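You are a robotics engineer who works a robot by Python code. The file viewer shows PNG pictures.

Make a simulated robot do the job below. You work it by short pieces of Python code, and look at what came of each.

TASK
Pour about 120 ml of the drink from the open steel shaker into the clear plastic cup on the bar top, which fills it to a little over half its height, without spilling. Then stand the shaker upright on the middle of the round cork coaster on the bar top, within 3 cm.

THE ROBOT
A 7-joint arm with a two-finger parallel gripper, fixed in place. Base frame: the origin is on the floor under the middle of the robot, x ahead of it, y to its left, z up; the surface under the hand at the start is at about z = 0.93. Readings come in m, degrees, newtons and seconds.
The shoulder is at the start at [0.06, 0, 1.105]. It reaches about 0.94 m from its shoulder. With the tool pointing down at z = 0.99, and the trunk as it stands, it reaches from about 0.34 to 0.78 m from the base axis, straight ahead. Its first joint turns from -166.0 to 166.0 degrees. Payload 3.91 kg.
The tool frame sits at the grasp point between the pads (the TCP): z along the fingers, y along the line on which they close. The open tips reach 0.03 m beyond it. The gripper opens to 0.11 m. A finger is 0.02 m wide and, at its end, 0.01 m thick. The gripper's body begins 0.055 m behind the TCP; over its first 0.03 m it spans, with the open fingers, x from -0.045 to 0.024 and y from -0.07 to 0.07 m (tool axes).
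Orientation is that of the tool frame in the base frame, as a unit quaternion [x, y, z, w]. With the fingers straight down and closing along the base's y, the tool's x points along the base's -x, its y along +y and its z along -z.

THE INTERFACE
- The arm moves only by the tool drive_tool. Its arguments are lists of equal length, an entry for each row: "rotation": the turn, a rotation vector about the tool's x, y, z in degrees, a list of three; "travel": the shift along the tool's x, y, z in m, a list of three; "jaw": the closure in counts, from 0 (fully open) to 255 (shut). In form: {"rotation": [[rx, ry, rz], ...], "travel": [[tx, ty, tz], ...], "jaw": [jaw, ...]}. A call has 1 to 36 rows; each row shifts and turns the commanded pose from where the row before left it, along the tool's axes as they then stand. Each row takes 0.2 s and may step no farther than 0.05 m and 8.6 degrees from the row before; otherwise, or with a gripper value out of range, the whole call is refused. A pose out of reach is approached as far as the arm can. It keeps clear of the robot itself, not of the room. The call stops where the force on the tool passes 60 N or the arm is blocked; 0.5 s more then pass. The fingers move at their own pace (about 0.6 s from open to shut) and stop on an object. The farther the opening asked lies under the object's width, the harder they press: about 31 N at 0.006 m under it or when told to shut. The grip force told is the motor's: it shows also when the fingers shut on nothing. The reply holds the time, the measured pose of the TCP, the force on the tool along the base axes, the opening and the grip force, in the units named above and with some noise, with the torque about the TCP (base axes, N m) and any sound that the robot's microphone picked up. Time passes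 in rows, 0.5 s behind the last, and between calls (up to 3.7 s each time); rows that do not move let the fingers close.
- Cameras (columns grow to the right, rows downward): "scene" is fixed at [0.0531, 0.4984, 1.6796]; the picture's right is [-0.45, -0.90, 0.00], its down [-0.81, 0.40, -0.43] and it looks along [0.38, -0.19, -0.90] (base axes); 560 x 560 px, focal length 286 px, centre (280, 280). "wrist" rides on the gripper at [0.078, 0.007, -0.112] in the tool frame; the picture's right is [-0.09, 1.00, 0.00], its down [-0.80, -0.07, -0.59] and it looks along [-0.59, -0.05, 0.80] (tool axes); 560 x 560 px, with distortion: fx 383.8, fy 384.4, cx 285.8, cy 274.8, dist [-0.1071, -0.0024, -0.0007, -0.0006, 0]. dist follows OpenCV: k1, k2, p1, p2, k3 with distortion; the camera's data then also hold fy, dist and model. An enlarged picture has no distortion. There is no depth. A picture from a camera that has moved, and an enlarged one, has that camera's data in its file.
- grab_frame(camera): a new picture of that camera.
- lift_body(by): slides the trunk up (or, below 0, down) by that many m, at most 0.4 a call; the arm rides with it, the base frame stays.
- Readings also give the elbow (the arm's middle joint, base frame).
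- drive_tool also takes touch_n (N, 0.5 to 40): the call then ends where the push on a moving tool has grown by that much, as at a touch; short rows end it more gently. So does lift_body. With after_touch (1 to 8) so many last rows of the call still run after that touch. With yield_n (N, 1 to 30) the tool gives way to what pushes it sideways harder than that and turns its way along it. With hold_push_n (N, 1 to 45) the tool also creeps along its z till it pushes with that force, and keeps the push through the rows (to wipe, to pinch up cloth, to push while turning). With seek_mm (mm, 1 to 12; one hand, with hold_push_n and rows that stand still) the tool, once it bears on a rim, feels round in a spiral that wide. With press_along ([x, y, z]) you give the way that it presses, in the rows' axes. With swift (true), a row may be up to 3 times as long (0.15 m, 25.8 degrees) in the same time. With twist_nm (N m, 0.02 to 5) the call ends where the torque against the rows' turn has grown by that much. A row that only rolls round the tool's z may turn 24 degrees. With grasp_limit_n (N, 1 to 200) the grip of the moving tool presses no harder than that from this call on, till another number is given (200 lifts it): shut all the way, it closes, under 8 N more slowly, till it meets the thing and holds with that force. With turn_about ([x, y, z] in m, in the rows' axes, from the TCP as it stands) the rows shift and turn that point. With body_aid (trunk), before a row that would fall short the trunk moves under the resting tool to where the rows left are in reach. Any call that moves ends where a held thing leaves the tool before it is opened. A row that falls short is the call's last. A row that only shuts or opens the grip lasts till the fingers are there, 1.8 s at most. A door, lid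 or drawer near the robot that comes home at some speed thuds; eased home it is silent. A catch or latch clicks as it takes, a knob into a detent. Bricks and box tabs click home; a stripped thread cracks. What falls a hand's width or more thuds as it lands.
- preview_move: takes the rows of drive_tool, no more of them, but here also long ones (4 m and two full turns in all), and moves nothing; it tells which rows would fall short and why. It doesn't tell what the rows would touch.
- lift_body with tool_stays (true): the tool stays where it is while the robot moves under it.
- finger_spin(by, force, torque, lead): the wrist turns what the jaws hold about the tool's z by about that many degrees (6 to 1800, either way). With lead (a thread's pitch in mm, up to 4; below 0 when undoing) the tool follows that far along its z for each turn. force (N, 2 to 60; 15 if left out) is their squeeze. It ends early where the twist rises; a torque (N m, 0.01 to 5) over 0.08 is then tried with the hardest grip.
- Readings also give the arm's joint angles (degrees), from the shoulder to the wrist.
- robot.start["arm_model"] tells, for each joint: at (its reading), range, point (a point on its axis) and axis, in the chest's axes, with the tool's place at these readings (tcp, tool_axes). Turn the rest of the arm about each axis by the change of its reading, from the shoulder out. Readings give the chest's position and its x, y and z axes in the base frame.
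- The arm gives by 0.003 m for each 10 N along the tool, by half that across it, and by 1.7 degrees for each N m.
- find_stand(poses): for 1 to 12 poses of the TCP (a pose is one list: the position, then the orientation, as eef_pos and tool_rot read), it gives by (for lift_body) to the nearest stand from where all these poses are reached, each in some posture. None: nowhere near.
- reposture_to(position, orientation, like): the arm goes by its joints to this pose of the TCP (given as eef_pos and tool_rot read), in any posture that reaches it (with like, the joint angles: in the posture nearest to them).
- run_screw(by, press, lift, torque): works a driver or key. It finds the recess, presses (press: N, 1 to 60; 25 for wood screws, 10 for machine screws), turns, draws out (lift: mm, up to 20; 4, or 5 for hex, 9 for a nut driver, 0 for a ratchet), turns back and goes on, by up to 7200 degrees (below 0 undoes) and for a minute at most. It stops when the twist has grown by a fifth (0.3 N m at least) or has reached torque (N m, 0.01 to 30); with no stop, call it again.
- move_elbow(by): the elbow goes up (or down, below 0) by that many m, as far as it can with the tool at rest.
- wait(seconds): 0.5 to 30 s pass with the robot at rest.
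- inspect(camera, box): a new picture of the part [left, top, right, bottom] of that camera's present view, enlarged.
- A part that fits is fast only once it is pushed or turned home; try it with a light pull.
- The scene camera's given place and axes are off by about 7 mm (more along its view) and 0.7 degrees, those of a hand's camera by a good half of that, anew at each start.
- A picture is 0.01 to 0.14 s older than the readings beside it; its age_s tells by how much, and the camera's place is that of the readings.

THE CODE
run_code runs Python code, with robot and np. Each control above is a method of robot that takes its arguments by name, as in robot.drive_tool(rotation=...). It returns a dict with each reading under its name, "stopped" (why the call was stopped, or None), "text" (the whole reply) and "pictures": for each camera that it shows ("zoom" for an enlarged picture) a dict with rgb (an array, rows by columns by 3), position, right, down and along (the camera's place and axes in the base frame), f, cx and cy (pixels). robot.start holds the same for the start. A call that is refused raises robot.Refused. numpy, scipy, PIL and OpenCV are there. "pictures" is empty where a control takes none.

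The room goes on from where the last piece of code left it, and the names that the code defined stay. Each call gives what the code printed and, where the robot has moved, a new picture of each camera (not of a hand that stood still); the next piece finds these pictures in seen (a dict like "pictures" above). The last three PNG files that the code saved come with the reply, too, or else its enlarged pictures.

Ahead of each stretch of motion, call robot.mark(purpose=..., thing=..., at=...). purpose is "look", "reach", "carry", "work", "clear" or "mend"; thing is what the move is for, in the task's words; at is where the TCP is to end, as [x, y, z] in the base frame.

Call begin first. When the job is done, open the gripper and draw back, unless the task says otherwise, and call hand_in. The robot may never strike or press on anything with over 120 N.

Request:
begin()

```text
The code runs in /workdir/runs/start0.
clock: 0.0
eef_pos: [0.1149, 0.3956, 1.3408]
tool_rot: [0.0, 1.0, 0.0, 0.0]
force: [-0.8, 0.4, -0.1]
ft_torque: [-0.01, 0.0, -0.03]
width: 0.1101
grip_force: 0.1
joint angles: [-87.8, 2.2, -6.0, 83.8, 0.2, 94.0, 81.8]
elbow: [0.0667, 0.0528, 1.4823]
trunk travel left (down, up): [-0.55, 0.06]
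chest position: [0.0005, 0.0, 1.1046]
chest axes: [[1.0, 0.0, 0.0], [0.0, 1.0, -0.0002], [0.0, 0.0002, 1.0]]
at 0 s; pictures: scene, wrist
```

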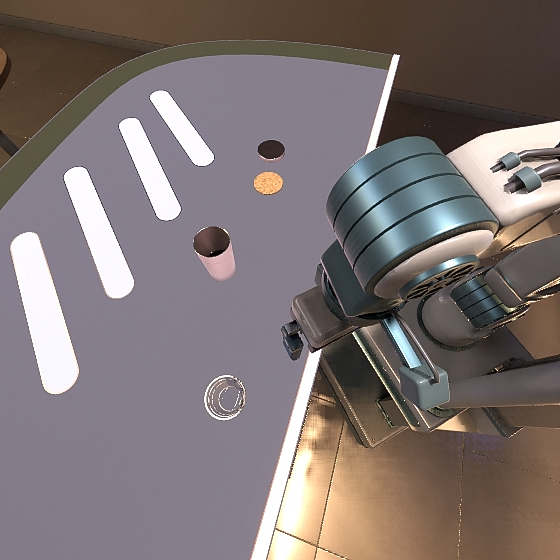

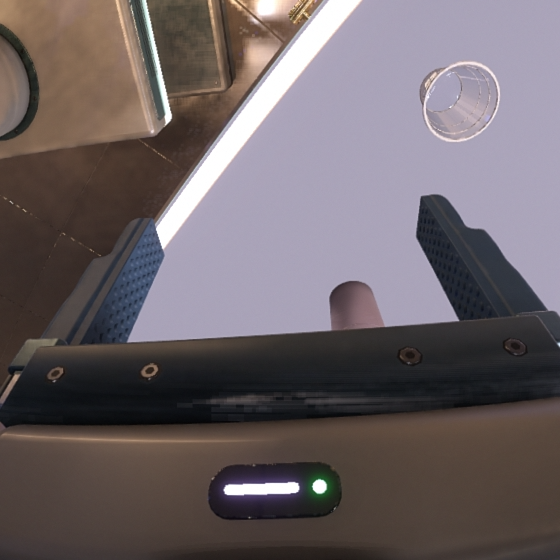

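```python
import numpy as np
from PIL import Image
print(robot.start.keys())
for k,v in robot.start.items():
    if k not in('pictures','text'): print(k,v)
for k,v in robot.start['pictures'].items():
    print(k,{a:b for a,b in v.items() if a!='rgb'})
z={}
for n,b in dict(shaker=[170,205,260,295],cup=[180,352,270,442],coaster=[225,120,315,210]).items():
    r=robot.inspect(camera='scene',box=b)
    z[n]=r['pictures']['zoom']
    print(n,{a:b for a,b in z[n].items() if a!='rgb'},z[n]['rgb'].shape)
    Image.fromarray(z[n]['rgb']).save(n+'.png')
```

```text
dict_keys(['stopped', 'text', 'clock', 'eef_pos', 'tool_rot', 'force', 'ft_torque', 'width', 'grip_force', 'joint angles', 'elbow', 'trunk travel left (down, up)', 'chest position', 'chest axes', 'pictures', 'arm_model'])
stopped None
clock 0.0
eef_pos [0.1149, 0.3956, 1.3408]
tool_rot [0.0, 1.0, 0.0, 0.0]
force [-0.8, 0.4, -0.1]
ft_torque [-0.01, 0.0, -0.03]
width 0.1101
grip_force 0.1
joint angles [-87.8, 2.2, -6.0, 83.8, 0.2, 94.0, 81.8]
elbow [0.0667, 0.0528, 1.4823]
trunk travel left (down, up) [-0.55, 0.06]
chest position [0.0005, 0.0, 1.1046]
chest axes [[1.0, 0.0, 0.0], [0.0, 1.0, -0.0002], [0.0, 0.0002, 1.0]]
arm_model {'at': [-87.78, 2.24, -5.96, 83.75, 0.23, 94.02, 81.83], 'range': [[-164.0, 164.0], [-84.0, 118.0], [-147.0, 147.0], [2.0, 147.0], [-164.0, 164.0], [-115.0, 115.0], [-172.0, 172.0]], 'point': [[0.06, -0.0002, -0.1599], [0.06, -0.0002, 0.0001], [0.0602, 0.0042, 0.114], [0.066, 0.052, 0.3783], [0.0813, 0.1599, 0.4239], [0.1151, 0.3949, 0.4406], [0.1151, 0.3949, 0.3706]], 'axis': [[0.0, 0.0002, -1.0], [-0.9992, 0.0388, 0.0], [0.0015, 0.0389, 0.9992], [-0.9898, 0.1423, -0.004], [0.1417, 0.9874, 0.0703], [-0.9899, 0.1421, 0.0], [0.0, 0.0001, -1.0]], 'slides': [False, False, False, False, False, False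, False], 'tcp': [0.1151, 0.395, 0.2356], 'tool_axes': [[-1.0, 0.0, 0.0], [0.0, 1.0, 0.0001], [0.0, 0.0001, -1.0]]}
scene {'position': array([0.0531, 0.4984, 1.6796]), 'right': array([-0.4457, -0.8952,  0.    ]), 'down': array([-0.8087,  0.4026, -0.4288]), 'along': array([ 0.3839, -0.1911, -0.9034]), 'f': 285.5, 'cx': 280.0, 'cy': 280.0, 'age_s': 0.081}
wrist {'position': array([0.0372, 0.4027, 1.4513]), 'right': array([8.86e-02, 9.96e-01, 5.00e-04]), 'down': array([ 0.8012, -0.0715,  0.5941]), 'along': array([ 0.5918, -0.0523, -0.8044]), 'f': 383.8, 'cx': 285.8, 'cy': 274.8, 'fy': 384.4, 'dist': array([-0.1071, -0.0024, -0.0007, -0.0006,  0.    ]), 'model': 'radial', 'age_s': 0.073}
shaker {'position': array([0.0531, 0.4984, 1.6796]), 'right': array([-0.4457, -0.8952,  0.    ]), 'down': array([-0.8087,  0.4026, -0.4288]), 'along': array([ 0.3839, -0.1911, -0.9034]), 'f': 1776.7, 'cx': 684.4, 'cy': 466.7, 'age_s': 0.081} (560, 560, 3)
cup {'position': array([0.0531, 0.4984, 1.6796]), 'right': array([-0.4457, -0.8952,  0.    ]), 'down': array([-0.8087,  0.4026, -0.4288]), 'along': array([ 0.3839, -0.1911, -0.9034]), 'f': 1776.7, 'cx': 622.2, 'cy': -448.0, 'age_s': 0.081} (560, 560, 3)
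coaster {'position': array([0.0531, 0.4984, 1.6796]), 'right': array([-0.4457, -0.8952,  0.    ]), 'down': array([-0.8087,  0.4026, -0.4288]), 'along': array([ 0.3839, -0.1911, -0.9034]), 'f': 1776.7, 'cx': 342.2, 'cy': 995.6, 'age_s': 0.081} (560, 560, 3)
at 0 s; pictures: shaker.png, cup.png, coaster.png
```

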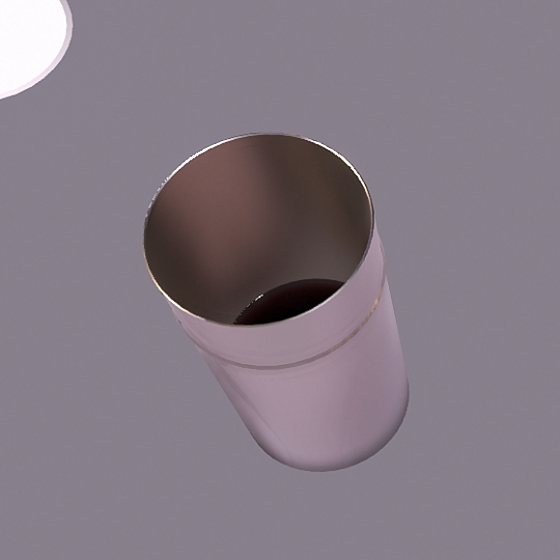

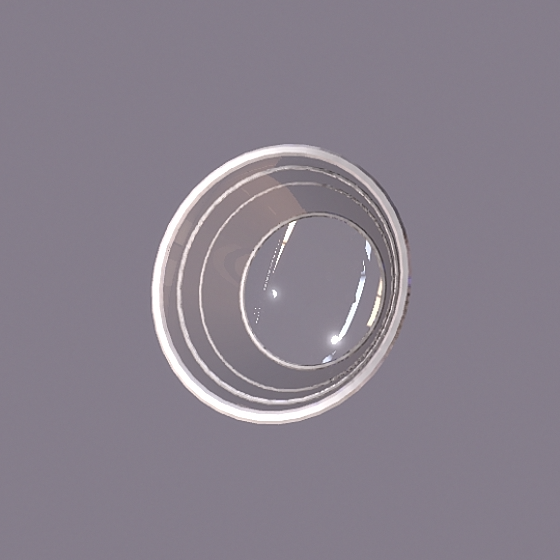

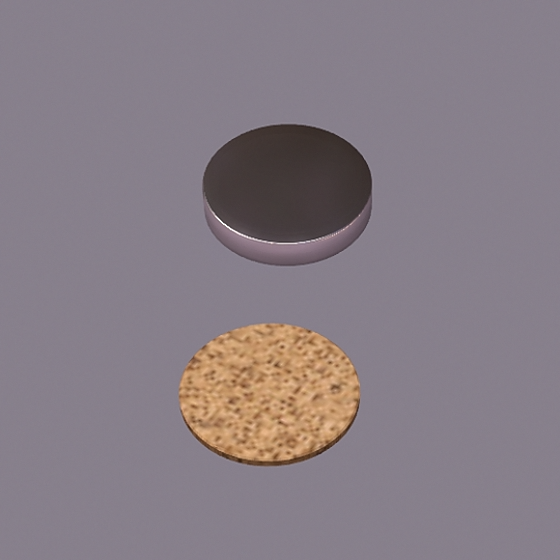

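```python
for n,b in dict(wcup=[400,40,520,160],wshaker=[310,260,410,360]).items():
    r=robot.inspect(camera='wrist',box=b)
    z[n]=r['pictures']['zoom']
    print(n,{a:b for a,b in z[n].items() if a!='rgb'},z[n]['rgb'].shape)
    Image.fromarray(z[n]['rgb']).save(n+'.png')
```

```text
wcup {'position': array([0.0372, 0.4027, 1.4513]), 'right': array([8.86e-02, 9.96e-01, 5.00e-04]), 'down': array([ 0.8012, -0.0715,  0.5941]), 'along': array([ 0.5918, -0.0523, -0.8044]), 'f': 1492.1, 'cx': -453.1, 'cy': 1013.1, 'age_s': 0.073} (560, 560, 3)
wshaker {'position': array([0.0372, 0.4027, 1.4513]), 'right': array([8.86e-02, 9.96e-01, 5.00e-04]), 'down': array([ 0.8012, -0.0715,  0.5941]), 'along': array([ 0.5918, -0.0523, -0.8044]), 'f': 2101.7, 'cx': -132.5, 'cy': 83.5, 'age_s': 0.073} (560, 560, 3)
at 0 s; pictures: wcup.png, wshaker.png
```

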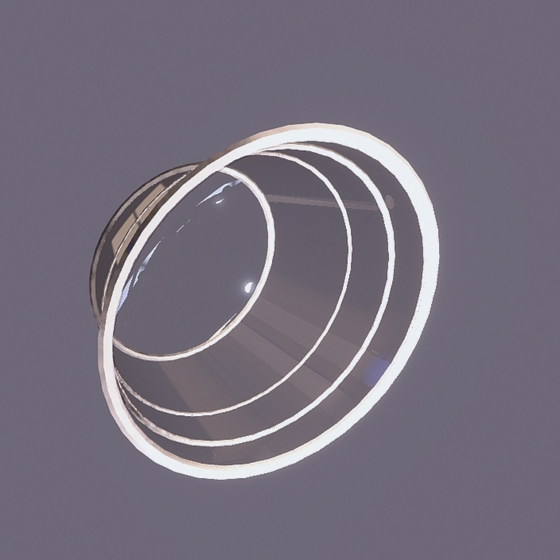

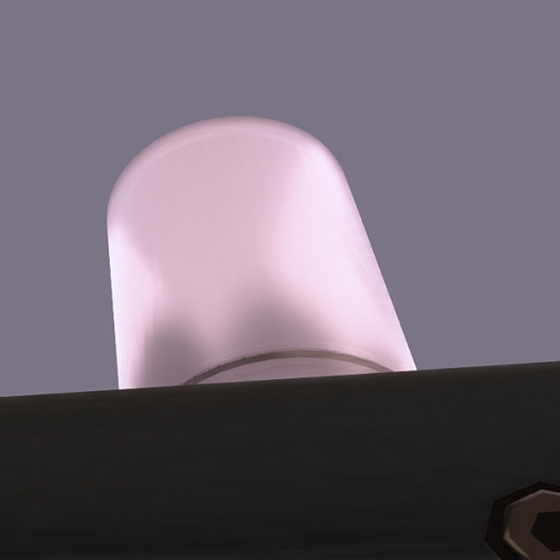

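```python
import cv2
from scipy.optimize import least_squares
from scipy.spatial.transform import Rotation as Rot
def ray(c,u,v):
    u=np.atleast_1d(u).astype(float);v=np.atleast_1d(v).astype(float)
    if 'dist' in c and c.get('dist') is not None:
        K=np.array([[c['f'],0,c['cx']],[0,c.get('fy',c['f']),c['cy']],[0,0,1]])
        p=cv2.undistortPoints(np.stack([u,v],1)[:,None,:],K,np.array(c['dist']))[:,0]
        x,y=p[:,0],p[:,1]
    else:
        x=(u-c['cx'])/c['f'];y=(v-c['cy'])/c['f']
    d=x[:,None]*c['right']+y[:,None]*c['down']+c['along']
    return d
def onz(c,pts,h):
    pts=np.array(pts,float).reshape(-1,2)
    d=ray(c,pts[:,0],pts[:,1]);t=(h-c['position'][2])/d[:,2]
    return c['position']+t[:,None]*d
def proj(c,P):
    P=np.atleast_2d(P)-c['position']
    x=P@c['right'];y=P@c['down'];w=P@c['along']
    x=x/w;y=y/w
    if 'dist' in c and c.get('dist') is not None:
        k1,k2,p1,p2,k3=c['dist'];r2=x*x+y*y;s=1+k1*r2+k2*r2*r2
        x,y=x*s+2*p1*x*y+p2*(r2+2*x*x),y*s+p1*(r2+2*y*y)+2*p2*x*y
    return np.stack([c['f']*x+c['cx'],c.get('fy',c['f'])*y+c['cy']],1)
def circ(P):
    A=np.c_[2*P[:,0],2*P[:,1],np.ones(len(P))];b=(P[:,:2]**2).sum(1)
    s=np.linalg.lstsq(A,b,rcond=None)[0];r=np.sqrt(s[2]+s[0]**2+s[1]**2)
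    return s[0],s[1],r,np.std(np.hypot(P[:,0]-s[0],P[:,1]-s[1])-r)
def outline(c,th=25):
    im=c['rgb'].astype(float);bg=np.median(im[-60:].reshape(-1,3),0) 
    m=(np.abs(cv2.GaussianBlur(im,(3,3),0)-bg).max(2)>th).astype(np.uint8)
    cs,_=cv2.findContours(m,cv2.RETR_EXTERNAL,cv2.CHAIN_APPROX_NONE)
    return sorted([k[:,0,:] for k in cs],key=len,reverse=True)
cup_s=outline(z['cup'])[0]
cup_s=cup_s[cup_s[:,0]<385]
cup_w=outline(z['wcup'])[0]
cup_w=cup_w[(cup_w[:,0]>225)|(cup_w[:,1]>345)]
for h in np.arange(0.98,1.08,0.01):
    print(round(h,3),np.round(circ(onz(z['cup'],cup_s,h)),4),np.round(circ(onz(z['wcup'],cup_w,h)),4))
bs=[(240,290),(247,256),(275,224),(315,213),(360,228),(384,275),(375,328),(345,359),(310,368),(270,355),(247,325)]
bw=[(91,290),(100,245),(125,203),(160,174),(195,164),(250,180),(273,230),(262,285),(230,328),(190,352),(150,359),(115,345)]
for h in np.arange(0.90,0.97,0.01):
    print(round(h,3),np.round(circ(onz(z['cup'],bs,h)),4),np.round(circ(onz(z['wcup'],bw,h)),4))
```

```text
0.98 [1.428e-01 5.930e-01 4.710e-02 2.000e-04] [1.496e-01 6.032e-01 4.780e-02 2.000e-04]
0.99 [1.415e-01 5.916e-01 4.640e-02 2.000e-04] [1.472e-01 5.990e-01 4.680e-02 2.000e-04]
1.0 [1.403e-01 5.903e-01 4.580e-02 2.000e-04] [1.449e-01 5.947e-01 4.570e-02 2.000e-04]
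1.01 [1.390e-01 5.889e-01 4.510e-02 2.000e-04] [1.425e-01 5.905e-01 4.470e-02 2.000e-04]
1.02 [1.377e-01 5.876e-01 4.440e-02 2.000e-04] [1.401e-01 5.862e-01 4.370e-02 2.000e-04]
1.03 [1.364e-01 5.862e-01 4.370e-02 2.000e-04] [1.377e-01 5.820e-01 4.270e-02 2.000e-04]
1.04 [1.351e-01 5.849e-01 4.310e-02 2.000e-04] [1.353e-01 5.777e-01 4.170e-02 2.000e-04]
1.05 [1.338e-01 5.835e-01 4.240e-02 2.000e-04] [1.329e-01 5.735e-01 4.070e-02 2.000e-04]
1.06 [1.326e-01 5.822e-01 4.170e-02 2.000e-04] [1.305e-01 5.692e-01 3.970e-02 2.000e-04]
1.07 [1.313e-01 5.808e-01 4.100e-02 2.000e-04] [1.282e-01 5.649e-01 3.870e-02 2.000e-04]
1.08 [1.300e-01 5.795e-01 4.040e-02 2.000e-04] [1.258e-01 5.607e-01 3.760e-02 2.000e-04]
0.9 [1.442e-01 5.934e-01 2.950e-02 5.000e-04] [1.510e-01 6.062e-01 2.960e-02 3.000e-04]
0.91 [1.430e-01 5.922e-01 2.910e-02 5.000e-04] [1.489e-01 6.025e-01 2.910e-02 3.000e-04]
0.92 [1.419e-01 5.910e-01 2.870e-02 5.000e-04] [1.469e-01 5.988e-01 2.850e-02 3.000e-04]
0.93 [1.407e-01 5.898e-01 2.830e-02 5.000e-04] [1.448e-01 5.952e-01 2.800e-02 3.000e-04]
0.94 [1.395e-01 5.886e-01 2.790e-02 5.000e-04] [1.427e-01 5.915e-01 2.750e-02 3.000e-04]
0.95 [1.384e-01 5.873e-01 2.760e-02 5.000e-04] [1.407e-01 5.878e-01 2.690e-02 3.000e-04]
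0.96 [1.372e-01 5.861e-01 2.720e-02 5.000e-04] [1.386e-01 5.841e-01 2.640e-02 2.000e-04]
at 0 s; pictures: none, as the robot has not moved
```

```python
np.set_printoptions(suppress=True,precision=4,linewidth=160)
big=lambda im,s=2: cv2.resize(im,None,fx=s,fy=s,interpolation=cv2.INTER_CUBIC)
im=z['shaker']['rgb']
Image.fromarray(big(np.clip((im[110:490,110:440]/255.)**0.6*255,0,255).astype(np.uint8),3)).save('a.png')
# rim from dark inside
g=cv2.GaussianBlur(im,(3,3),0).astype(int)
m=((g[...,2]<95)).astype(np.uint8); m[:120]=0
cs,_=cv2.findContours(m,cv2.RETR_EXTERNAL,cv2.CHAIN_APPROX_NONE)
rim=max(cs,key=len)[:,0,:]
for h in np.arange(1.04,1.13,0.01): print(round(h,3),np.array(circ(onz(z['shaker'],rim,h))))
base=[(266,450),(280,461),(300,469),(322,471),(350,467),(375,455),(395,436),(406,415),(409,398)]
print('base',np.array(circ(onz(z['shaker'],base,0.933))))
wb=[(107,215),(115,185),(135,158),(165,136),(200,122),(240,116),(280,121),(315,137),(338,162)]
print('wbase',np.array(circ(onz(z['wshaker'],wb,0.933))))
co=[(179,393),(190,360),(225,332),(270,323),(315,333),(348,360),(360,392),(345,432),(310,454),(270,461),(225,451),(192,426)]
print('coaster',np.array(circ(onz(z['coaster'],co,0.935))))
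lid=[(203,184),(215,153),(250,130),(287,124),(325,130),(360,153),(372,184),(355,219),(320,239),(287,243),(250,238),(217,217)]
print('lid',np.array(circ(onz(z['coaster'],lid,0.955))))
edge=[(397,58),(372,150),(320,350),(290,450),(263,555)]
print(onz(robot.start['pictures']['scene'],edge,0.93))
print(onz(robot.start['pictures']['wrist'],[(340,0),(250,110),(160,225)],0.93))
```

```text
1.04 [0.5067 0.4753 0.0478 0.0004]
1.05 [0.4996 0.4757 0.0471 0.0004]
1.06 [0.4925 0.476  0.0463 0.0004]
1.07 [0.4854 0.4764 0.0456 0.0004]
1.08 [0.4783 0.4767 0.0448 0.0004]
1.09 [0.4712 0.4771 0.0441 0.0004]
1.1 [0.4641 0.4775 0.0433 0.0004]
1.11 [0.457  0.4778 0.0426 0.0004]
1.12 [0.4499 0.4782 0.0418 0.0004]
base [0.4775 0.4754 0.0382 0.0001]
wbase [0.48   0.4798 0.0388 0.0002]
coaster [0.7191 0.2116 0.0501 0.0007]
lid [0.8398 0.1421 0.0487 0.0002]
[[ 1.1448 -0.6471  0.93  ]
 [ 0.6972 -0.2033  0.93  ]
 [ 0.1447  0.3365  0.93  ]
 [-0.0202  0.5096  0.93  ]
 [-0.1567  0.6408  0.93  ]]
[[0.0343 0.4661 0.93  ]
 [0.1511 0.346  0.93  ]
 [0.3073 0.182  0.93  ]]
at 0 s; pictures: a.png
```

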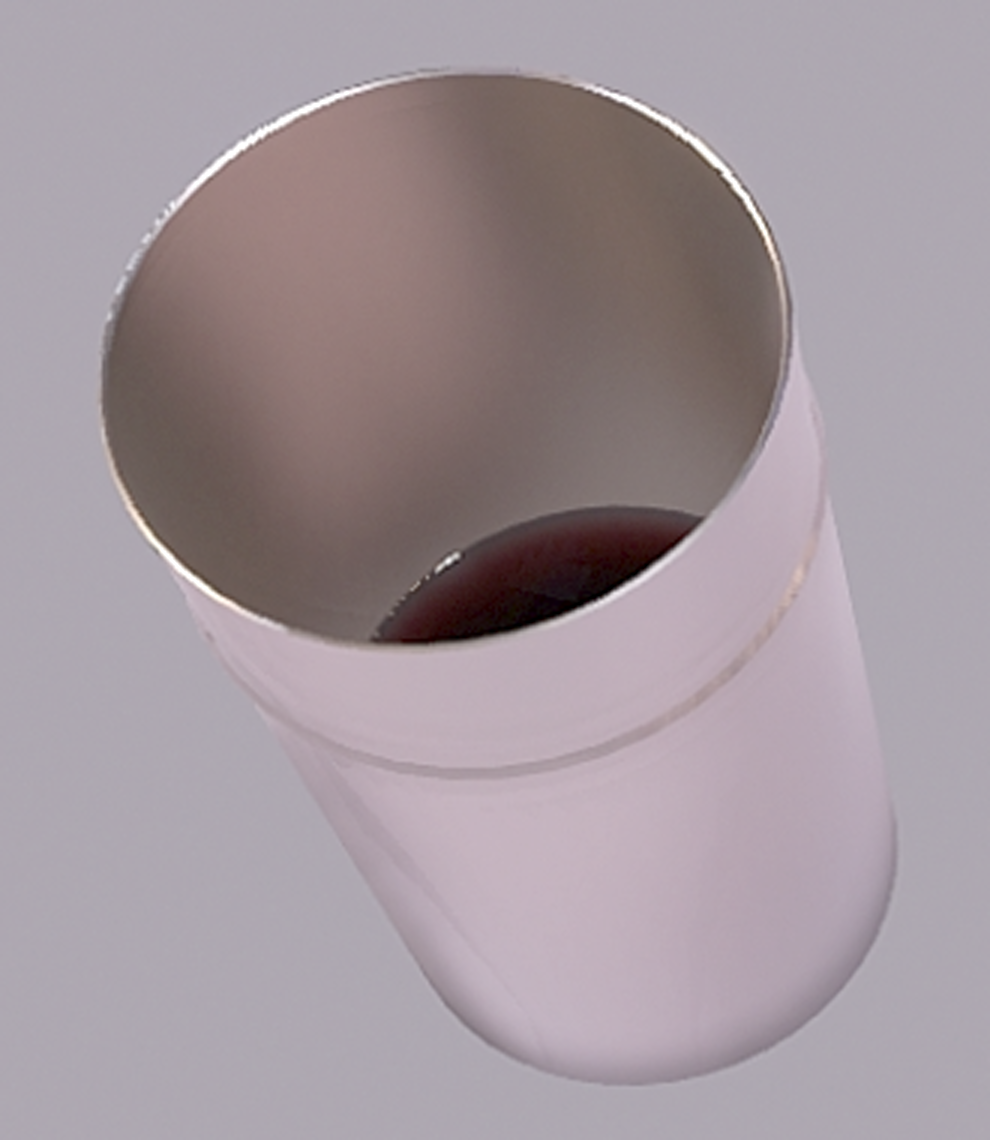

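```python
liq=np.array([(372,637),(400,597),(450,555),(520,522),(610,505),(700,514)])/3+110
for h in np.arange(0.96,1.02,0.005):
    P=onz(z['shaker'],liq,h); print(round(h,3),np.hypot(P[:,0]-0.4778,P[:,1]-0.4767))
# silhouette radii of the shaker along its height
sil_r=np.array([(795,330),(822,425),(832,510),(860,650),(890,790)])/3+110
sil_l=np.array([(180,580),(215,650),(265,715),(340,840),(420,970)])/3+110
def axis_dist(c,pts,ax):
    out=[]
    for d in ray(c,pts[:,0],pts[:,1]):
        o=c['position'];t=((ax-o[:2])@d[:2])/(d[:2]@d[:2]);p=o+t*d
        out.append((p[2],np.linalg.norm(p[:2]-ax)))
    return np.array(out)
print(axis_dist(z['shaker'],sil_r,np.array([0.4778,0.4767])));print(axis_dist(z['shaker'],sil_l,np.array([0.4778,0.4767])))
print(axis_dist(z['wshaker'],np.array([(107,225),(112,300),(118,385),(345,175),(380,275),(415,368)]),np.array([0.480,0.4798])))
am=robot.start['arm_model']
def fk(q,chest=np.array([0.0005,0,1.1046]),full=False):
    R=np.eye(3);t=np.zeros(3);pts=[]
    for i in range(7):
        a=np.array(am['axis'][i]);p=np.array(am['point'][i])
        pts.append(R@p+t+chest)
        Ri=Rot.from_rotvec(a/np.linalg.norm(a)*np.radians(q[i]-am['at'][i])).as_matrix()
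        t=R@(p-Ri@p)+t;R=R@Ri
    P=R@np.array(am['tcp'])+t+chest;M=R@np.array(am['tool_axes']).T
    return (P,M,np.array(pts)) if full else (P,M)
print(fk(robot.start['joint angles']))
def grasp_R(yaw,pitch):
    y,p=np.radians([yaw,pitch]);h=np.array([np.cos(y),np.sin(y),0]);up=np.array([0,0,1.])
    zt=h*np.cos(p)-up*np.sin(p);xt=h*np.sin(p)+up*np.cos(p)
    return np.stack([xt,np.cross(zt,xt),zt],1)
def rows_from(P0,R0,poses):
    rot=[];tr=[]
    for P,R in poses:
        tr.append((R0.T@(P-P0)).tolist());rot.append(np.degrees(Rot.from_matrix(R0.T@R).as_rotvec()).tolist());P0,R0=P,R
    return rot,tr
P0=np.array(robot.start['eef_pos']);R0=Rot.from_quat(robot.start['tool_rot']).as_matrix()
S=np.array([0.479,0.478,1.005])
for yaw in (25,45,65):
    R=grasp_R(yaw,15)
    rot,tr=rows_from(P0,R0,[(S-0.12*R[:,2],R),(S,R)])
    r=robot.preview_move(rotation=rot,travel=tr,jaw=[0,0]);print(yaw,r)
```

```text
0.96 [0.048  0.0496 0.0506 0.0508 0.0504 0.0493]
0.965 [0.0452 0.0466 0.0474 0.0475 0.0473 0.0466]
0.97 [0.0425 0.0436 0.0441 0.0442 0.0441 0.0439]
0.975 [0.0399 0.0406 0.0409 0.0409 0.041  0.0413]
0.98 [0.0374 0.0377 0.0377 0.0376 0.0379 0.0387]
0.985 [0.035  0.0349 0.0345 0.0343 0.0349 0.0363]
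0.99 [0.0327 0.0321 0.0314 0.031  0.0319 0.0341]
0.995 [0.0306 0.0295 0.0283 0.0277 0.0289 0.032 ]
1.0 [0.0287 0.027  0.0252 0.0244 0.0261 0.0301]
1.005 [0.0271 0.0247 0.0222 0.0211 0.0233 0.0284]
1.01 [0.0257 0.0226 0.0193 0.0178 0.0207 0.027 ]
1.015 [0.0248 0.0209 0.0165 0.0145 0.0184 0.026 ]
1.02 [0.0242 0.0195 0.0139 0.0112 0.0163 0.0254]
[[1.0654 0.0452]
 [1.0413 0.0452]
 [1.0192 0.0432]
 [0.9794 0.0414]
 [0.9357 0.0398]]
[[1.0583 0.0441]
 [1.0395 0.0442]
 [1.019  0.0421]
 [0.9794 0.0406]
 [0.9339 0.0386]]
[[0.9314 0.0389]
 [0.9671 0.0406]
 [1.0041 0.0423]
 [0.9303 0.0386]
 [0.9788 0.0402]
 [1.0193 0.0422]]
(array([0.1158, 0.3947, 1.3402]), array([[-1.    , -0.0001,  0.0005],
       [-0.0001,  1.    ,  0.0002],
       [-0.0005,  0.0002, -1.    ]]))
25 {'stopped': None, 'text': 'every row is in reach', 'every row is in reach': '', 'pictures': {}}
45 {'stopped': None, 'text': 'every row is in reach', 'every row is in reach': '', 'pictures': {}}
65 {'stopped': None, 'text': 'every row is in reach', 'every row is in reach': '', 'pictures': {}}
at 0 s; pictures: scene, wrist
```

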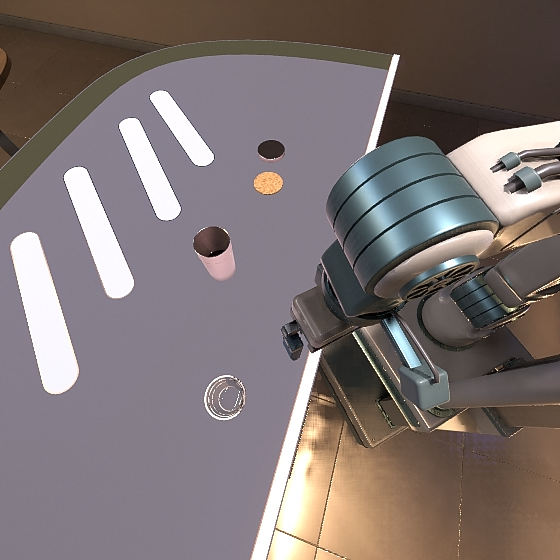

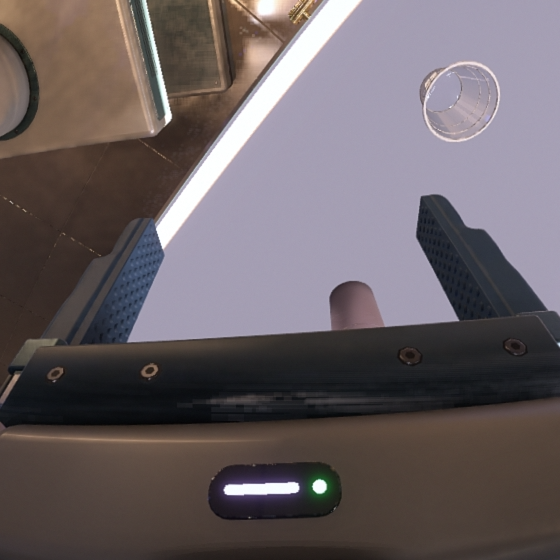

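```python
lo,hi=np.array(am['range']).T
def jac(q):
    P,M=fk(q);J=np.zeros((6,7))
    for i in range(7):
        d=q.copy();d[i]+=0.01;P2,M2=fk(d)
        J[:3,i]=(P2-P)/np.radians(0.01);J[3:,i]=Rot.from_matrix(M2@M.T).as_rotvec()/np.radians(0.01)
    return J
def ik_step(q,P,R,it=6,bias=0.0):
    q=q.copy()
    for k in range(it):
        p,M=fk(q);e=np.r_[P-p,Rot.from_matrix(R@M.T).as_rotvec()]
        J=jac(q);Ji=J.T@np.linalg.inv(J@J.T+1e-5*np.eye(6))
        g=-((q-(lo+hi)/2)/((hi-lo)/2))**5*bias
        q=np.clip(q+np.degrees(Ji@e+(np.eye(7)-Ji@J)@g),lo,hi)
    p,M=fk(q);return q,np.linalg.norm(P-p),np.degrees(Rot.from_matrix(R@M.T).magnitude())
def interp(P0,R0,P1,R1,n):
    rv=Rot.from_matrix(R1@R0.T).as_rotvec()
    return [(P0+(P1-P0)*s,Rot.from_rotvec(rv*s).as_matrix()@R0) for s in np.arange(1,n+1)/n]
CUP=np.array([0.142,0.592]);CO=np.array([0.720,0.213])
def pour_pose(yaw,pitch,az,tilt,lipP,d=0.07,ahead=0.005):
    # az: pour direction relative to the hand's heading (90 = to its left)
    R=grasp_R(yaw,pitch);a=np.radians(yaw+az);u=np.array([np.cos(a),np.sin(a),0]);y=np.radians(yaw)
    lip=np.array([np.cos(y),np.sin(y),0])*ahead+u*0.045+np.array([0,0,d])
    T=Rot.from_rotvec(np.cross([0,0,1],u)*np.radians(tilt)).as_matrix()
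    return lipP-T@lip,T@R
def seq(yg,yp,yc,pitch,az=90):
    R=grasp_R(yg,pitch);Sg=np.array([0.479,0.478,1.01]);h=R[:,2].copy();h[2]=0
    a=np.radians(yp+az);u=np.array([np.cos(a),np.sin(a),0]);lip=np.r_[CUP,1.03]-0.015*u
    W=[('pre',Sg-0.12*h+[0,0,0.04],R),('grasp',Sg,R),('lift',Sg+[0,0,0.04],R)]
    W+=[('t0',*pour_pose(yp,pitch,az,0,lip+[0,0,0.09]-0.06*u)),('t60',*pour_pose(yp,pitch,az,60,lip)),('t82',*pour_pose(yp,pitch,az,82,lip)),('t0',*pour_pose(yp,pitch,az,0,lip+[0,0,0.09]-0.06*u))]
    Rc=grasp_R(yc,pitch);hc=Rc[:,2].copy();hc[2]=0
    W+=[('over',np.r_[CO,1.05],Rc),('set',np.r_[CO,1.015],Rc),('back',np.r_[CO,1.05]-0.11*hc,Rc)]
    return W
def simulate(W,q,P,R,bias=0.05):
    for n,P1,R1 in W:
        worst=0
        for p,r in interp(P,R,P1,R1,16):
            q,e,er=ik_step(q,p,r,3,bias);worst=max(worst,e*1000,er)
        print('%6s'%n,np.round(q),'err',round(worst,1),'elbow',np.round(fk(q,full=True)[2][3],2),'wrist',np.round(fk(q,full=True)[2][5],2))
        P,R=P1,R1
q0=np.array(robot.start['joint angles'])
for args in [(48,70,20,15),(30,50,10,15),(70,90,40,15)]:
    print(args);W=seq(*args);simulate(W,q0,P0,R0)
    rot,tr=rows_from(P0,R0,[(w[1],w[2]) for w in W])
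    print(robot.preview_move(rotation=rot,travel=tr,jaw=[0]*len(rot))['text'])
```

```text
(48, 70, 20, 15)
   pre [-83.  31. -38. 141. 164.  61.  20.] err 38.7 elbow [0.11 0.22 1.42] wrist [0.27 0.24 1.1 ]
 grasp [-96.  63. -62. 119. 164.  56.  56.] err 37.0 elbow [0.06 0.35 1.26] wrist [0.35 0.33 1.06]
  lift [-102.   67.  -73.  119.  164.   56.   70.] err 21.7 elbow [0.02 0.35 1.24] wrist [0.35 0.33 1.1 ]
    t0 [-128.   66.  -75.  129.  164.   62.   69.] err 5.1 elbow [-0.13  0.3   1.25] wrist [0.19 0.36 1.1 ]
   t60 [-141.  112.  -96.  128.  164.   47.   62.] err 11.7 elbow [-0.19  0.25  0.96] wrist [0.12 0.38 1.06]
   t82 [-141.  116. -100.  127.  164.   43.   46.] err 4.3 elbow [-0.19  0.24  0.94] wrist [0.11 0.39 1.07]
    t0 [-131.   77.  -82.  129.  164.   65.   81.] err 1.6 elbow [-0.15  0.31  1.18] wrist [0.19 0.36 1.1 ]
  over [-66.  75. -77. 107. 162.  55.  80.] err 1.7 elbow [0.24 0.32 1.2 ] wrist [0.53 0.15 1.1 ]
   set [-64.  74. -71. 107. 164.  55.  73.] err 7.5 elbow [0.25 0.32 1.2 ] wrist [0.53 0.15 1.07]
  back [-73.  65. -74. 128. 164.  65.  67.] err 7.2 elbow [0.2  0.32 1.26] wrist [0.43 0.11 1.1 ]
every row is in reach
(30, 50, 10, 15)
   pre [-164.  -67. -102.  140.   30. -103.  121.] err 188.8 elbow [ 0.41 -0.06  1.25] wrist [0.28 0.23 1.1 ]
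 grasp [-164.  -84. -100.  121.   15.  -90.  101.] err 194.0 elbow [ 0.43 -0.07  1.14] wrist [0.39 0.27 1.07]
  lift [-164.  -81.  -96.  121.   20.  -89.  100.] err 193.1 elbow [ 0.43 -0.07  1.16] wrist [0.38 0.28 1.1 ]
    t0 [-164.  -79.  -95.  147.   26. -115.  114.] err 328.8 elbow [ 0.43 -0.07  1.18] wrist [0.24 0.22 1.1 ]
   t60 [-164.  -78.  -91.  117.  139. -115.  172.] err 491.3 elbow [ 0.43 -0.07  1.18] wrist [0.4  0.28 1.15]
   t82 [-164.  -84.  -90.  145.  164.  115.  160.] err 582.7 elbow [ 0.43 -0.07  1.14] wrist [0.24 0.23 1.12]
    t0 [-164.  -84.  -71.  147.  164.  115.  172.] err 404.4 elbow [ 0.43 -0.07  1.16] wrist [0.22 0.21 1.2 ]
  over [-164.  -84.  -57.  121.  151.  115.  172.] err 436.6 elbow [ 0.43 -0.07  1.17] wrist [0.35 0.23 1.32]
   set [-164.  -84.  -63.  121.  147.  115.  172.] err 447.8 elbow [ 0.43 -0.07  1.16] wrist [0.35 0.25 1.29]
  back [-164.  -84.  -71.  133.  139.  115.  172.] err 441.9 elbow [ 0.43 -0.07  1.16] wrist [0.29 0.25 1.23]
every row is in reach
(70, 90, 40, 15)
   pre [-55.  31. -28. 133. 136.  70.  24.] err 0.0 elbow [0.2  0.17 1.41] wrist [0.37 0.18 1.1 ]
 grasp [-55.  43. -19. 115. 144.  61.  25.] err 0.0 elbow [0.23 0.23 1.36] wrist [0.41 0.29 1.06]
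  lift [-54.  37. -17. 115. 141.  56.  27.] err 0.0 elbow [0.22 0.2  1.39] wrist [0.41 0.29 1.1 ]
    t0 [-69.  35.  -8. 119. 145.  54.  20.] err 0.0 elbow [0.15 0.23 1.4 ] wrist [0.26 0.39 1.1 ]
   t60 [-92.  41. -25. 124. 164.  66. -43.] err 30.7 elbow [0.07 0.28 1.37] wrist [0.19 0.39 1.06]
   t82 [-88.  37. -17. 125. 164.  70. -71.] err 46.9 elbow [0.08 0.26 1.38] wrist [0.18 0.38 1.07]
    t0 [-61.  34.   2. 119. 146.  51.  14.] err 42.9 elbow [0.18 0.22 1.4 ] wrist [0.26 0.39 1.1 ]
  over [-23.  43. -18. 103. 138.  52.  34.] err 0.0 elbow [0.33 0.1  1.36] wrist [0.57 0.09 1.1 ]
   set [-20.  46. -14. 103. 140.  54.  29.] err 0.0 elbow [0.35 0.1  1.34] wrist [0.57 0.09 1.07]
  back [-15.  34. -15. 121. 135.  61.  25.] err 0.0 elbow [0.3  0.05 1.4 ] wrist [0.49 0.02 1.1 ]
every row is in reach
at 0 s; pictures: scene, wrist
```

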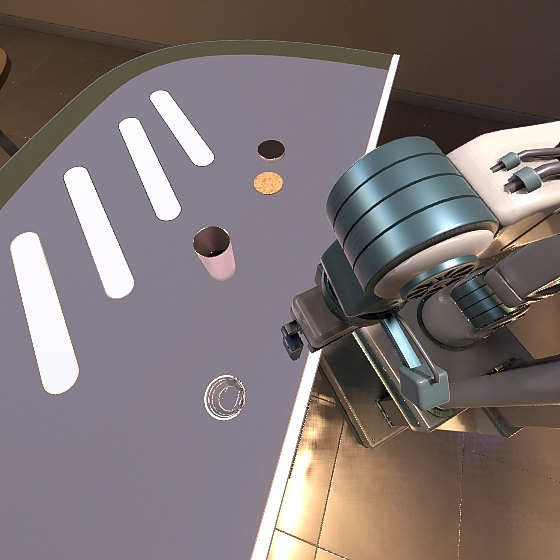

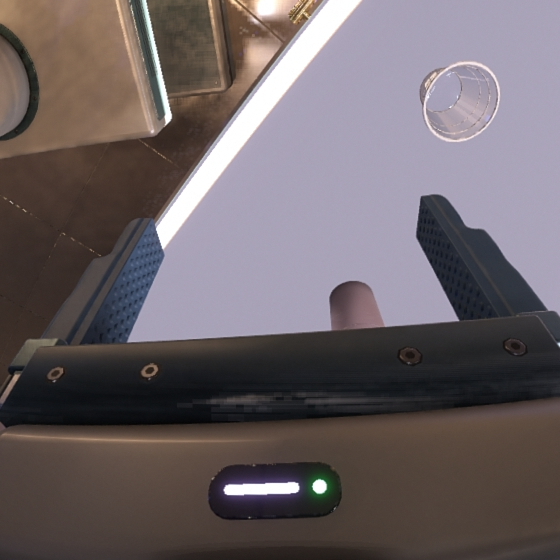

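```python
for args in [(70,105,42,15),(65,100,38,15),(75,110,45,15)]:
    print(args);W=seq(*args);simulate(W,q0,P0,R0,0.02)
    rot,tr=rows_from(P0,R0,[(w[1],w[2]) for w in W])
    print(robot.preview_move(rotation=rot,travel=tr,jaw=[0]*len(rot))['text'])
def ease(n,a=0.3):
    t=(np.arange(n*20)+0.5)/(n*20);v=np.minimum(1,np.minimum(t,1-t)/a);v=0.5-0.5*np.cos(np.pi*v)
    s=np.cumsum(v)[19::20];return s/s[-1]
def path(P0,R0,P1,R1,n,a=0.3):
    rv=Rot.from_matrix(R1@R0.T).as_rotvec()
    return [(P0+(P1-P0)*s,Rot.from_rotvec(rv*s).as_matrix()@R0) for s in ease(n,a)]
Rg=grasp_R(70,15);hg=np.array([np.cos(np.radians(70)),np.sin(np.radians(70)),0])
pre=np.array([0.479,0.478,1.045])-0.125*hg
pp=path(P0,R0,pre,Rg,26,0.25)
rot,tr=rows_from(P0,R0,pp)
print(np.linalg.norm(rot,axis=1).max(),np.linalg.norm(tr,axis=1).max(),np.linalg.norm(rot,axis=1).sum())
q=q0.copy()
for p,r in pp:
    q,e,er=ik_step(q,p,r,3,0.02);print(np.round(q),np.round(p,3),np.round(fk(q,full=True)[2][5],2))
print(robot.preview_move(rotation=rot,travel=tr,jaw=[0]*len(rot))['text'])
```

```text
(70, 105, 42, 15)
   pre [-55.  31. -28. 133. 136.  70.  24.] err 0.0 elbow [0.2  0.18 1.41] wrist [0.37 0.18 1.1 ]
 grasp [-57.  43. -22. 115. 144.  62.  27.] err 0.0 elbow [0.23 0.23 1.36] wrist [0.41 0.29 1.06]
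  lift [-57.  38. -21. 115. 141.  58.  29.] err 0.0 elbow [0.21 0.21 1.38] wrist [0.41 0.29 1.1 ]
    t0 [-67.  40. -10. 107. 123.  58.  33.] err 0.0 elbow [0.17 0.25 1.37] wrist [0.31 0.43 1.1 ]
   t60 [-82.  43. -20. 116. 152.  68. -38.] err 0.0 elbow [0.11 0.28 1.36] wrist [0.24 0.41 1.06]
   t82 [-85.  41. -22. 118. 157.  72. -60.] err 0.0 elbow [0.1  0.27 1.37] wrist [0.23 0.41 1.07]
    t0 [-61.  39.  -2. 107. 122.  55.  30.] err 0.0 elbow [0.19 0.24 1.37] wrist [0.31 0.43 1.1 ]
  over [-25.  44. -22. 102. 135.  55.  37.] err 0.0 elbow [0.33 0.11 1.35] wrist [0.57 0.08 1.1 ]
   set [-23.  47. -19. 102. 138.  57.  33.] err 0.0 elbow [0.35 0.11 1.34] wrist [0.57 0.08 1.07]
  back [-19.  36. -21. 120. 132.  64.  29.] err 0.0 elbow [0.3  0.07 1.39] wrist [0.49 0.01 1.1 ]
every row is in reach
(65, 100, 38, 15)
   pre [-60.  30. -30. 136. 144.  69.  23.] err 0.0 elbow [0.19 0.18 1.42] wrist [0.35 0.19 1.1 ]
 grasp [-61.  43. -24. 116. 152.  61.  26.] err 0.0 elbow [0.21 0.24 1.36] wrist [0.4  0.3  1.06]
  lift [-62.  38. -24. 117. 149.  56.  28.] err 0.0 elbow [0.2  0.22 1.38] wrist [0.4 0.3 1.1]
    t0 [-71.  38. -14. 111. 130.  58.  30.] err 0.0 elbow [0.15 0.25 1.38] wrist [0.3  0.41 1.1 ]
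   t60 [-89.  43. -26. 119. 159.  68. -37.] err 0.0 elbow [0.08 0.28 1.36] wrist [0.23 0.4  1.06]
   t82 [-92.  41. -28. 120. 164.  72. -59.] err 1.5 elbow [0.07 0.28 1.37] wrist [0.21 0.4  1.07]
    t0 [-65.  38.  -6. 111. 130.  55.  27.] err 0.0 elbow [0.17 0.24 1.38] wrist [0.3  0.41 1.1 ]
  over [-29.  44. -26. 104. 141.  54.  37.] err 0.0 elbow [0.32 0.13 1.35] wrist [0.56 0.09 1.1 ]
   set [-28.  48. -23. 103. 144.  56.  33.] err 0.0 elbow [0.34 0.13 1.33] wrist [0.56 0.09 1.07]
  back [-25.  36. -26. 122. 139.  64.  28.] err 0.0 elbow [0.29 0.09 1.39] wrist [0.48 0.03 1.1 ]
every row is in reach
(75, 110, 45, 15)
   pre [-51.  33. -27. 130. 128.  72.  26.] err 0.0 elbow [0.22 0.17 1.41] wrist [0.4  0.17 1.1 ]
 grasp [-54.  44. -20. 113. 137.  64.  28.] err 0.0 elbow [0.24 0.22 1.35] wrist [0.43 0.29 1.06]
  lift [-53.  38. -19. 113. 134.  60.  31.] err 0.0 elbow [0.23 0.2  1.38] wrist [0.43 0.29 1.1 ]
    t0 [-65.  42.  -7. 103. 116.  59.  35.] err 0.0 elbow [0.18 0.25 1.36] wrist [0.32 0.44 1.1 ]
   t60 [-77.  43. -15. 113. 145.  67. -38.] err 0.0 elbow [0.14 0.28 1.36] wrist [0.26 0.42 1.06]
   t82 [-79.  41. -17. 115. 150.  71. -60.] err 0.0 elbow [0.12 0.27 1.37] wrist [0.25 0.41 1.07]
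    t0 [-58.  41.   1. 103. 114.  55.  33.] err 0.0 elbow [0.21 0.24 1.36] wrist [0.32 0.44 1.1 ]
  over [-22.  44. -19. 101. 131.  56.  37.] err 0.0 elbow [0.33 0.1  1.35] wrist [0.58 0.07 1.1 ]
   set [-20.  48. -16. 100. 133.  57.  33.] err 0.0 elbow [0.35 0.09 1.33] wrist [0.58 0.07 1.07]
  back [-14.  36. -18. 117. 127.  64.  29.] err 0.0 elbow [0.31 0.05 1.39] wrist [ 0.5 -0.   1.1]
every row is in reach
6.454556618228518 0.022470151636580483 125.86385405545593
[-88.   2.  -6.  84.   0.  94.  82.] [0.115 0.396 1.341] [0.12 0.4  1.55]
[-87.   2.  -6.  84.   1.  93.  82.] [0.117 0.395 1.339] [0.12 0.39 1.54]
[-87.   1.  -7.  86.   2.  91.  82.] [0.123 0.395 1.334] [0.13 0.39 1.54]
[-86.   0.  -8.  89.   3.  88.  83.] [0.132 0.394 1.325] [0.14 0.38 1.53]
[-84.  -1.  -9.  92.   6.  83.  83.] [0.145 0.392 1.313] [0.16 0.37 1.52]
[-82.  -3. -11.  96.   9.  78.  83.] [0.16  0.391 1.299] [0.18 0.35 1.5 ]
[-81.  -4. -13. 101.  12.  72.  83.] [0.177 0.389 1.284] [0.2  0.34 1.48]
[-79.  -5. -15. 105.  16.  67.  82.] [0.193 0.387 1.269] [0.22 0.32 1.46]
[-77.  -5. -17. 109.  20.  61.  81.] [0.21  0.385 1.254] [0.24 0.3  1.44]
[-76.  -5. -19. 113.  26.  56.  78.] [0.226 0.383 1.238] [0.26 0.29 1.42]
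[-75.  -5. -21. 116.  32.  52.  74.] [0.243 0.382 1.223] [0.27 0.27 1.39]
[-74.  -4. -24. 119.  39.  48.  70.] [0.259 0.38  1.208] [0.29 0.26 1.37]
[-72.  -3. -26. 122.  48.  45.  63.] [0.276 0.378 1.193] [0.3  0.24 1.35]
[-71.  -1. -28. 125.  59.  43.  56.] [0.292 0.376 1.178] [0.31 0.23 1.32]
[-70.   1. -30. 128.  70.  43.  48.] [0.309 0.374 1.163] [0.32 0.22 1.3 ]
[-68.   4. -32. 130.  81.  44.  40.] [0.325 0.373 1.147] [0.33 0.21 1.27]
[-66.   8. -32. 131.  92.  47.  34.] [0.341 0.371 1.132] [0.34 0.2  1.24]
[-64.  11. -33. 133. 101.  51.  28.] [0.358 0.369 1.117] [0.35 0.19 1.22]
[-62.  16. -33. 134. 110.  55.  25.] [0.374 0.367 1.102] [0.35 0.18 1.19]
[-60.  20. -32. 135. 117.  60.  23.] [0.391 0.365 1.087] [0.36 0.18 1.17]
[-58.  24. -31. 135. 124.  64.  22.] [0.406 0.364 1.073] [0.36 0.18 1.14]
[-57.  27. -30. 135. 129.  68.  22.] [0.419 0.362 1.061] [0.36 0.17 1.12]
[-56.  30. -30. 135. 132.  70.  23.] [0.428 0.361 1.052] [0.37 0.17 1.11]
[-55.  31. -29. 134. 134.  71.  23.] [0.434 0.361 1.047] [0.37 0.17 1.1 ]
[-55.  32. -29. 134. 135.  72.  23.] [0.436 0.361 1.045] [0.37 0.17 1.1 ]
[-55.  32. -28. 134. 135.  72.  23.] [0.436 0.361 1.045] [0.37 0.17 1.1 ]
every row is in reach
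at 0 s; pictures: scene, wrist
```

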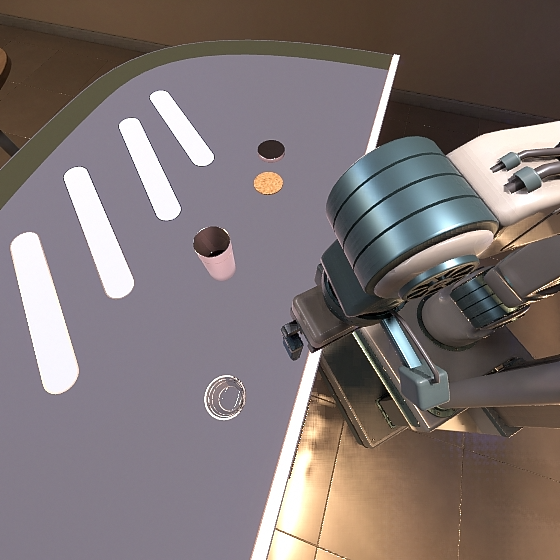

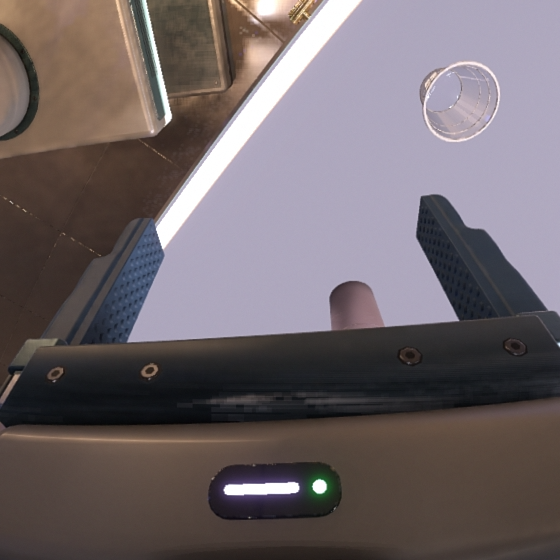

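```python
YG=72;PITCH=15
Rg=grasp_R(YG,PITCH);hg=np.array([np.cos(np.radians(YG)),np.sin(np.radians(YG)),0])
pre=np.array([0.479,0.478,1.055])-0.118*hg
cmd=[P0.copy(),R0.copy()]
def drive(poses,jaw,**kw):
    rot,tr=rows_from(cmd[0],cmd[1],poses)
    if np.isscalar(jaw): jaw=[int(jaw)]*len(rot)
    r=robot.drive_tool(rotation=rot,travel=tr,jaw=jaw,**kw)
    if r['stopped'] is None: cmd[0],cmd[1]=poses[-1][0].copy(),poses[-1][1].copy()
    print(r['text'])
    Rm=Rot.from_quat(r['tool_rot']).as_matrix()
    print('pose err',np.array(r['eef_pos'])-poses[-1][0],np.degrees(Rot.from_matrix(Rm@poses[-1][1].T).as_rotvec()))
    return r
robot.mark(purpose='reach',thing='the open steel shaker',at=pre.tolist())
r_pre=drive(path(P0,R0,pre,Rg,24,0.25),0)
```

```text
clock: 5.2
eef_pos: [0.443, 0.3667, 1.0539]
tool_rot: [0.641, 0.467, 0.493, -0.357]
force: [-0.1, -0.2, -0.2]
ft_torque: [-0.02, 0.0, 0.0]
width: 0.1101
grip_force: 0.0
joint angles: [-53.9, 31.2, -28.7, 131.9, 131.9, 71.2, 25.2]
elbow: [0.2093, 0.1704, 1.4146]
joints allow a turn about the tool's z of: [160.0, -250.0]
trunk travel left (down, up): [-0.55, 0.06]
chest position: [0.0005, 0.0, 1.1047]
chest axes: [[1.0, 0.0, 0.0], [0.0, 1.0, -0.0001], [0.0, 0.0001, 1.0]]
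pose err [ 0.0005  0.0009 -0.0011] [-0.0376 -0.1558  0.0277]
at 5 s; pictures: scene, wrist
```

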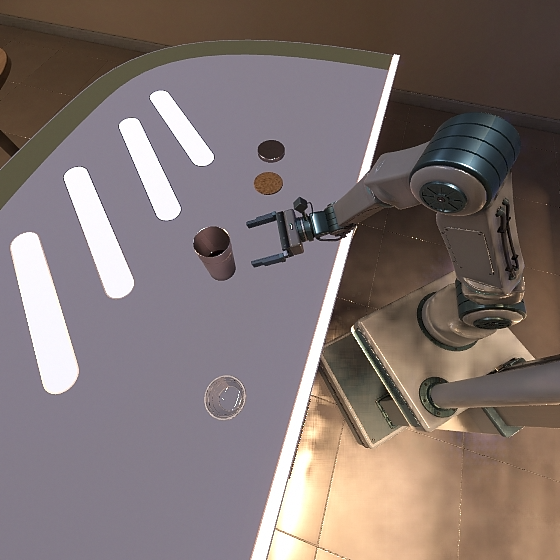

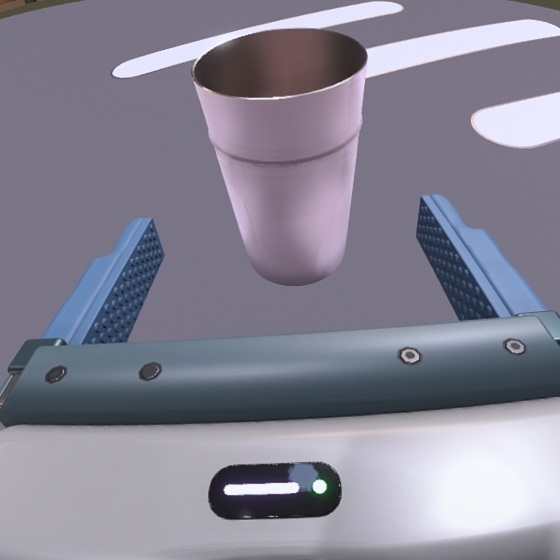

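```python
w1=seen['wrist'];s1=seen['scene']
r=robot.inspect(camera='wrist',box=[140,10,430,300]);z['w2']=r['pictures']['zoom']
print({a:b for a,b in z['w2'].items() if a!='rgb'})
Image.fromarray(big(z['w2']['rgb'])).save('a.png')
r=robot.inspect(camera='scene',box=[180,352,270,442]);z['cup2']=r['pictures']['zoom']
Image.fromarray(big(z['cup2']['rgb'])).save('b.png')
r=robot.inspect(camera='scene',box=[180,170,330,320]);z['s2']=r['pictures']['zoom']
Image.fromarray(big(z['s2']['rgb'])).save('c.png')
```

```text
{'position': array([0.4226, 0.2804, 1.1573]), 'right': array([ 0.94  , -0.3313, -0.082 ]), 'down': array([-0.3082, -0.721 , -0.6206]), 'along': array([ 0.1465,  0.6086, -0.7799]), 'f': 683.5, 'cx': 281.1, 'cy': 512.2, 'age_s': 0.079}
at 5 s; pictures: a.png, b.png, c.png
```

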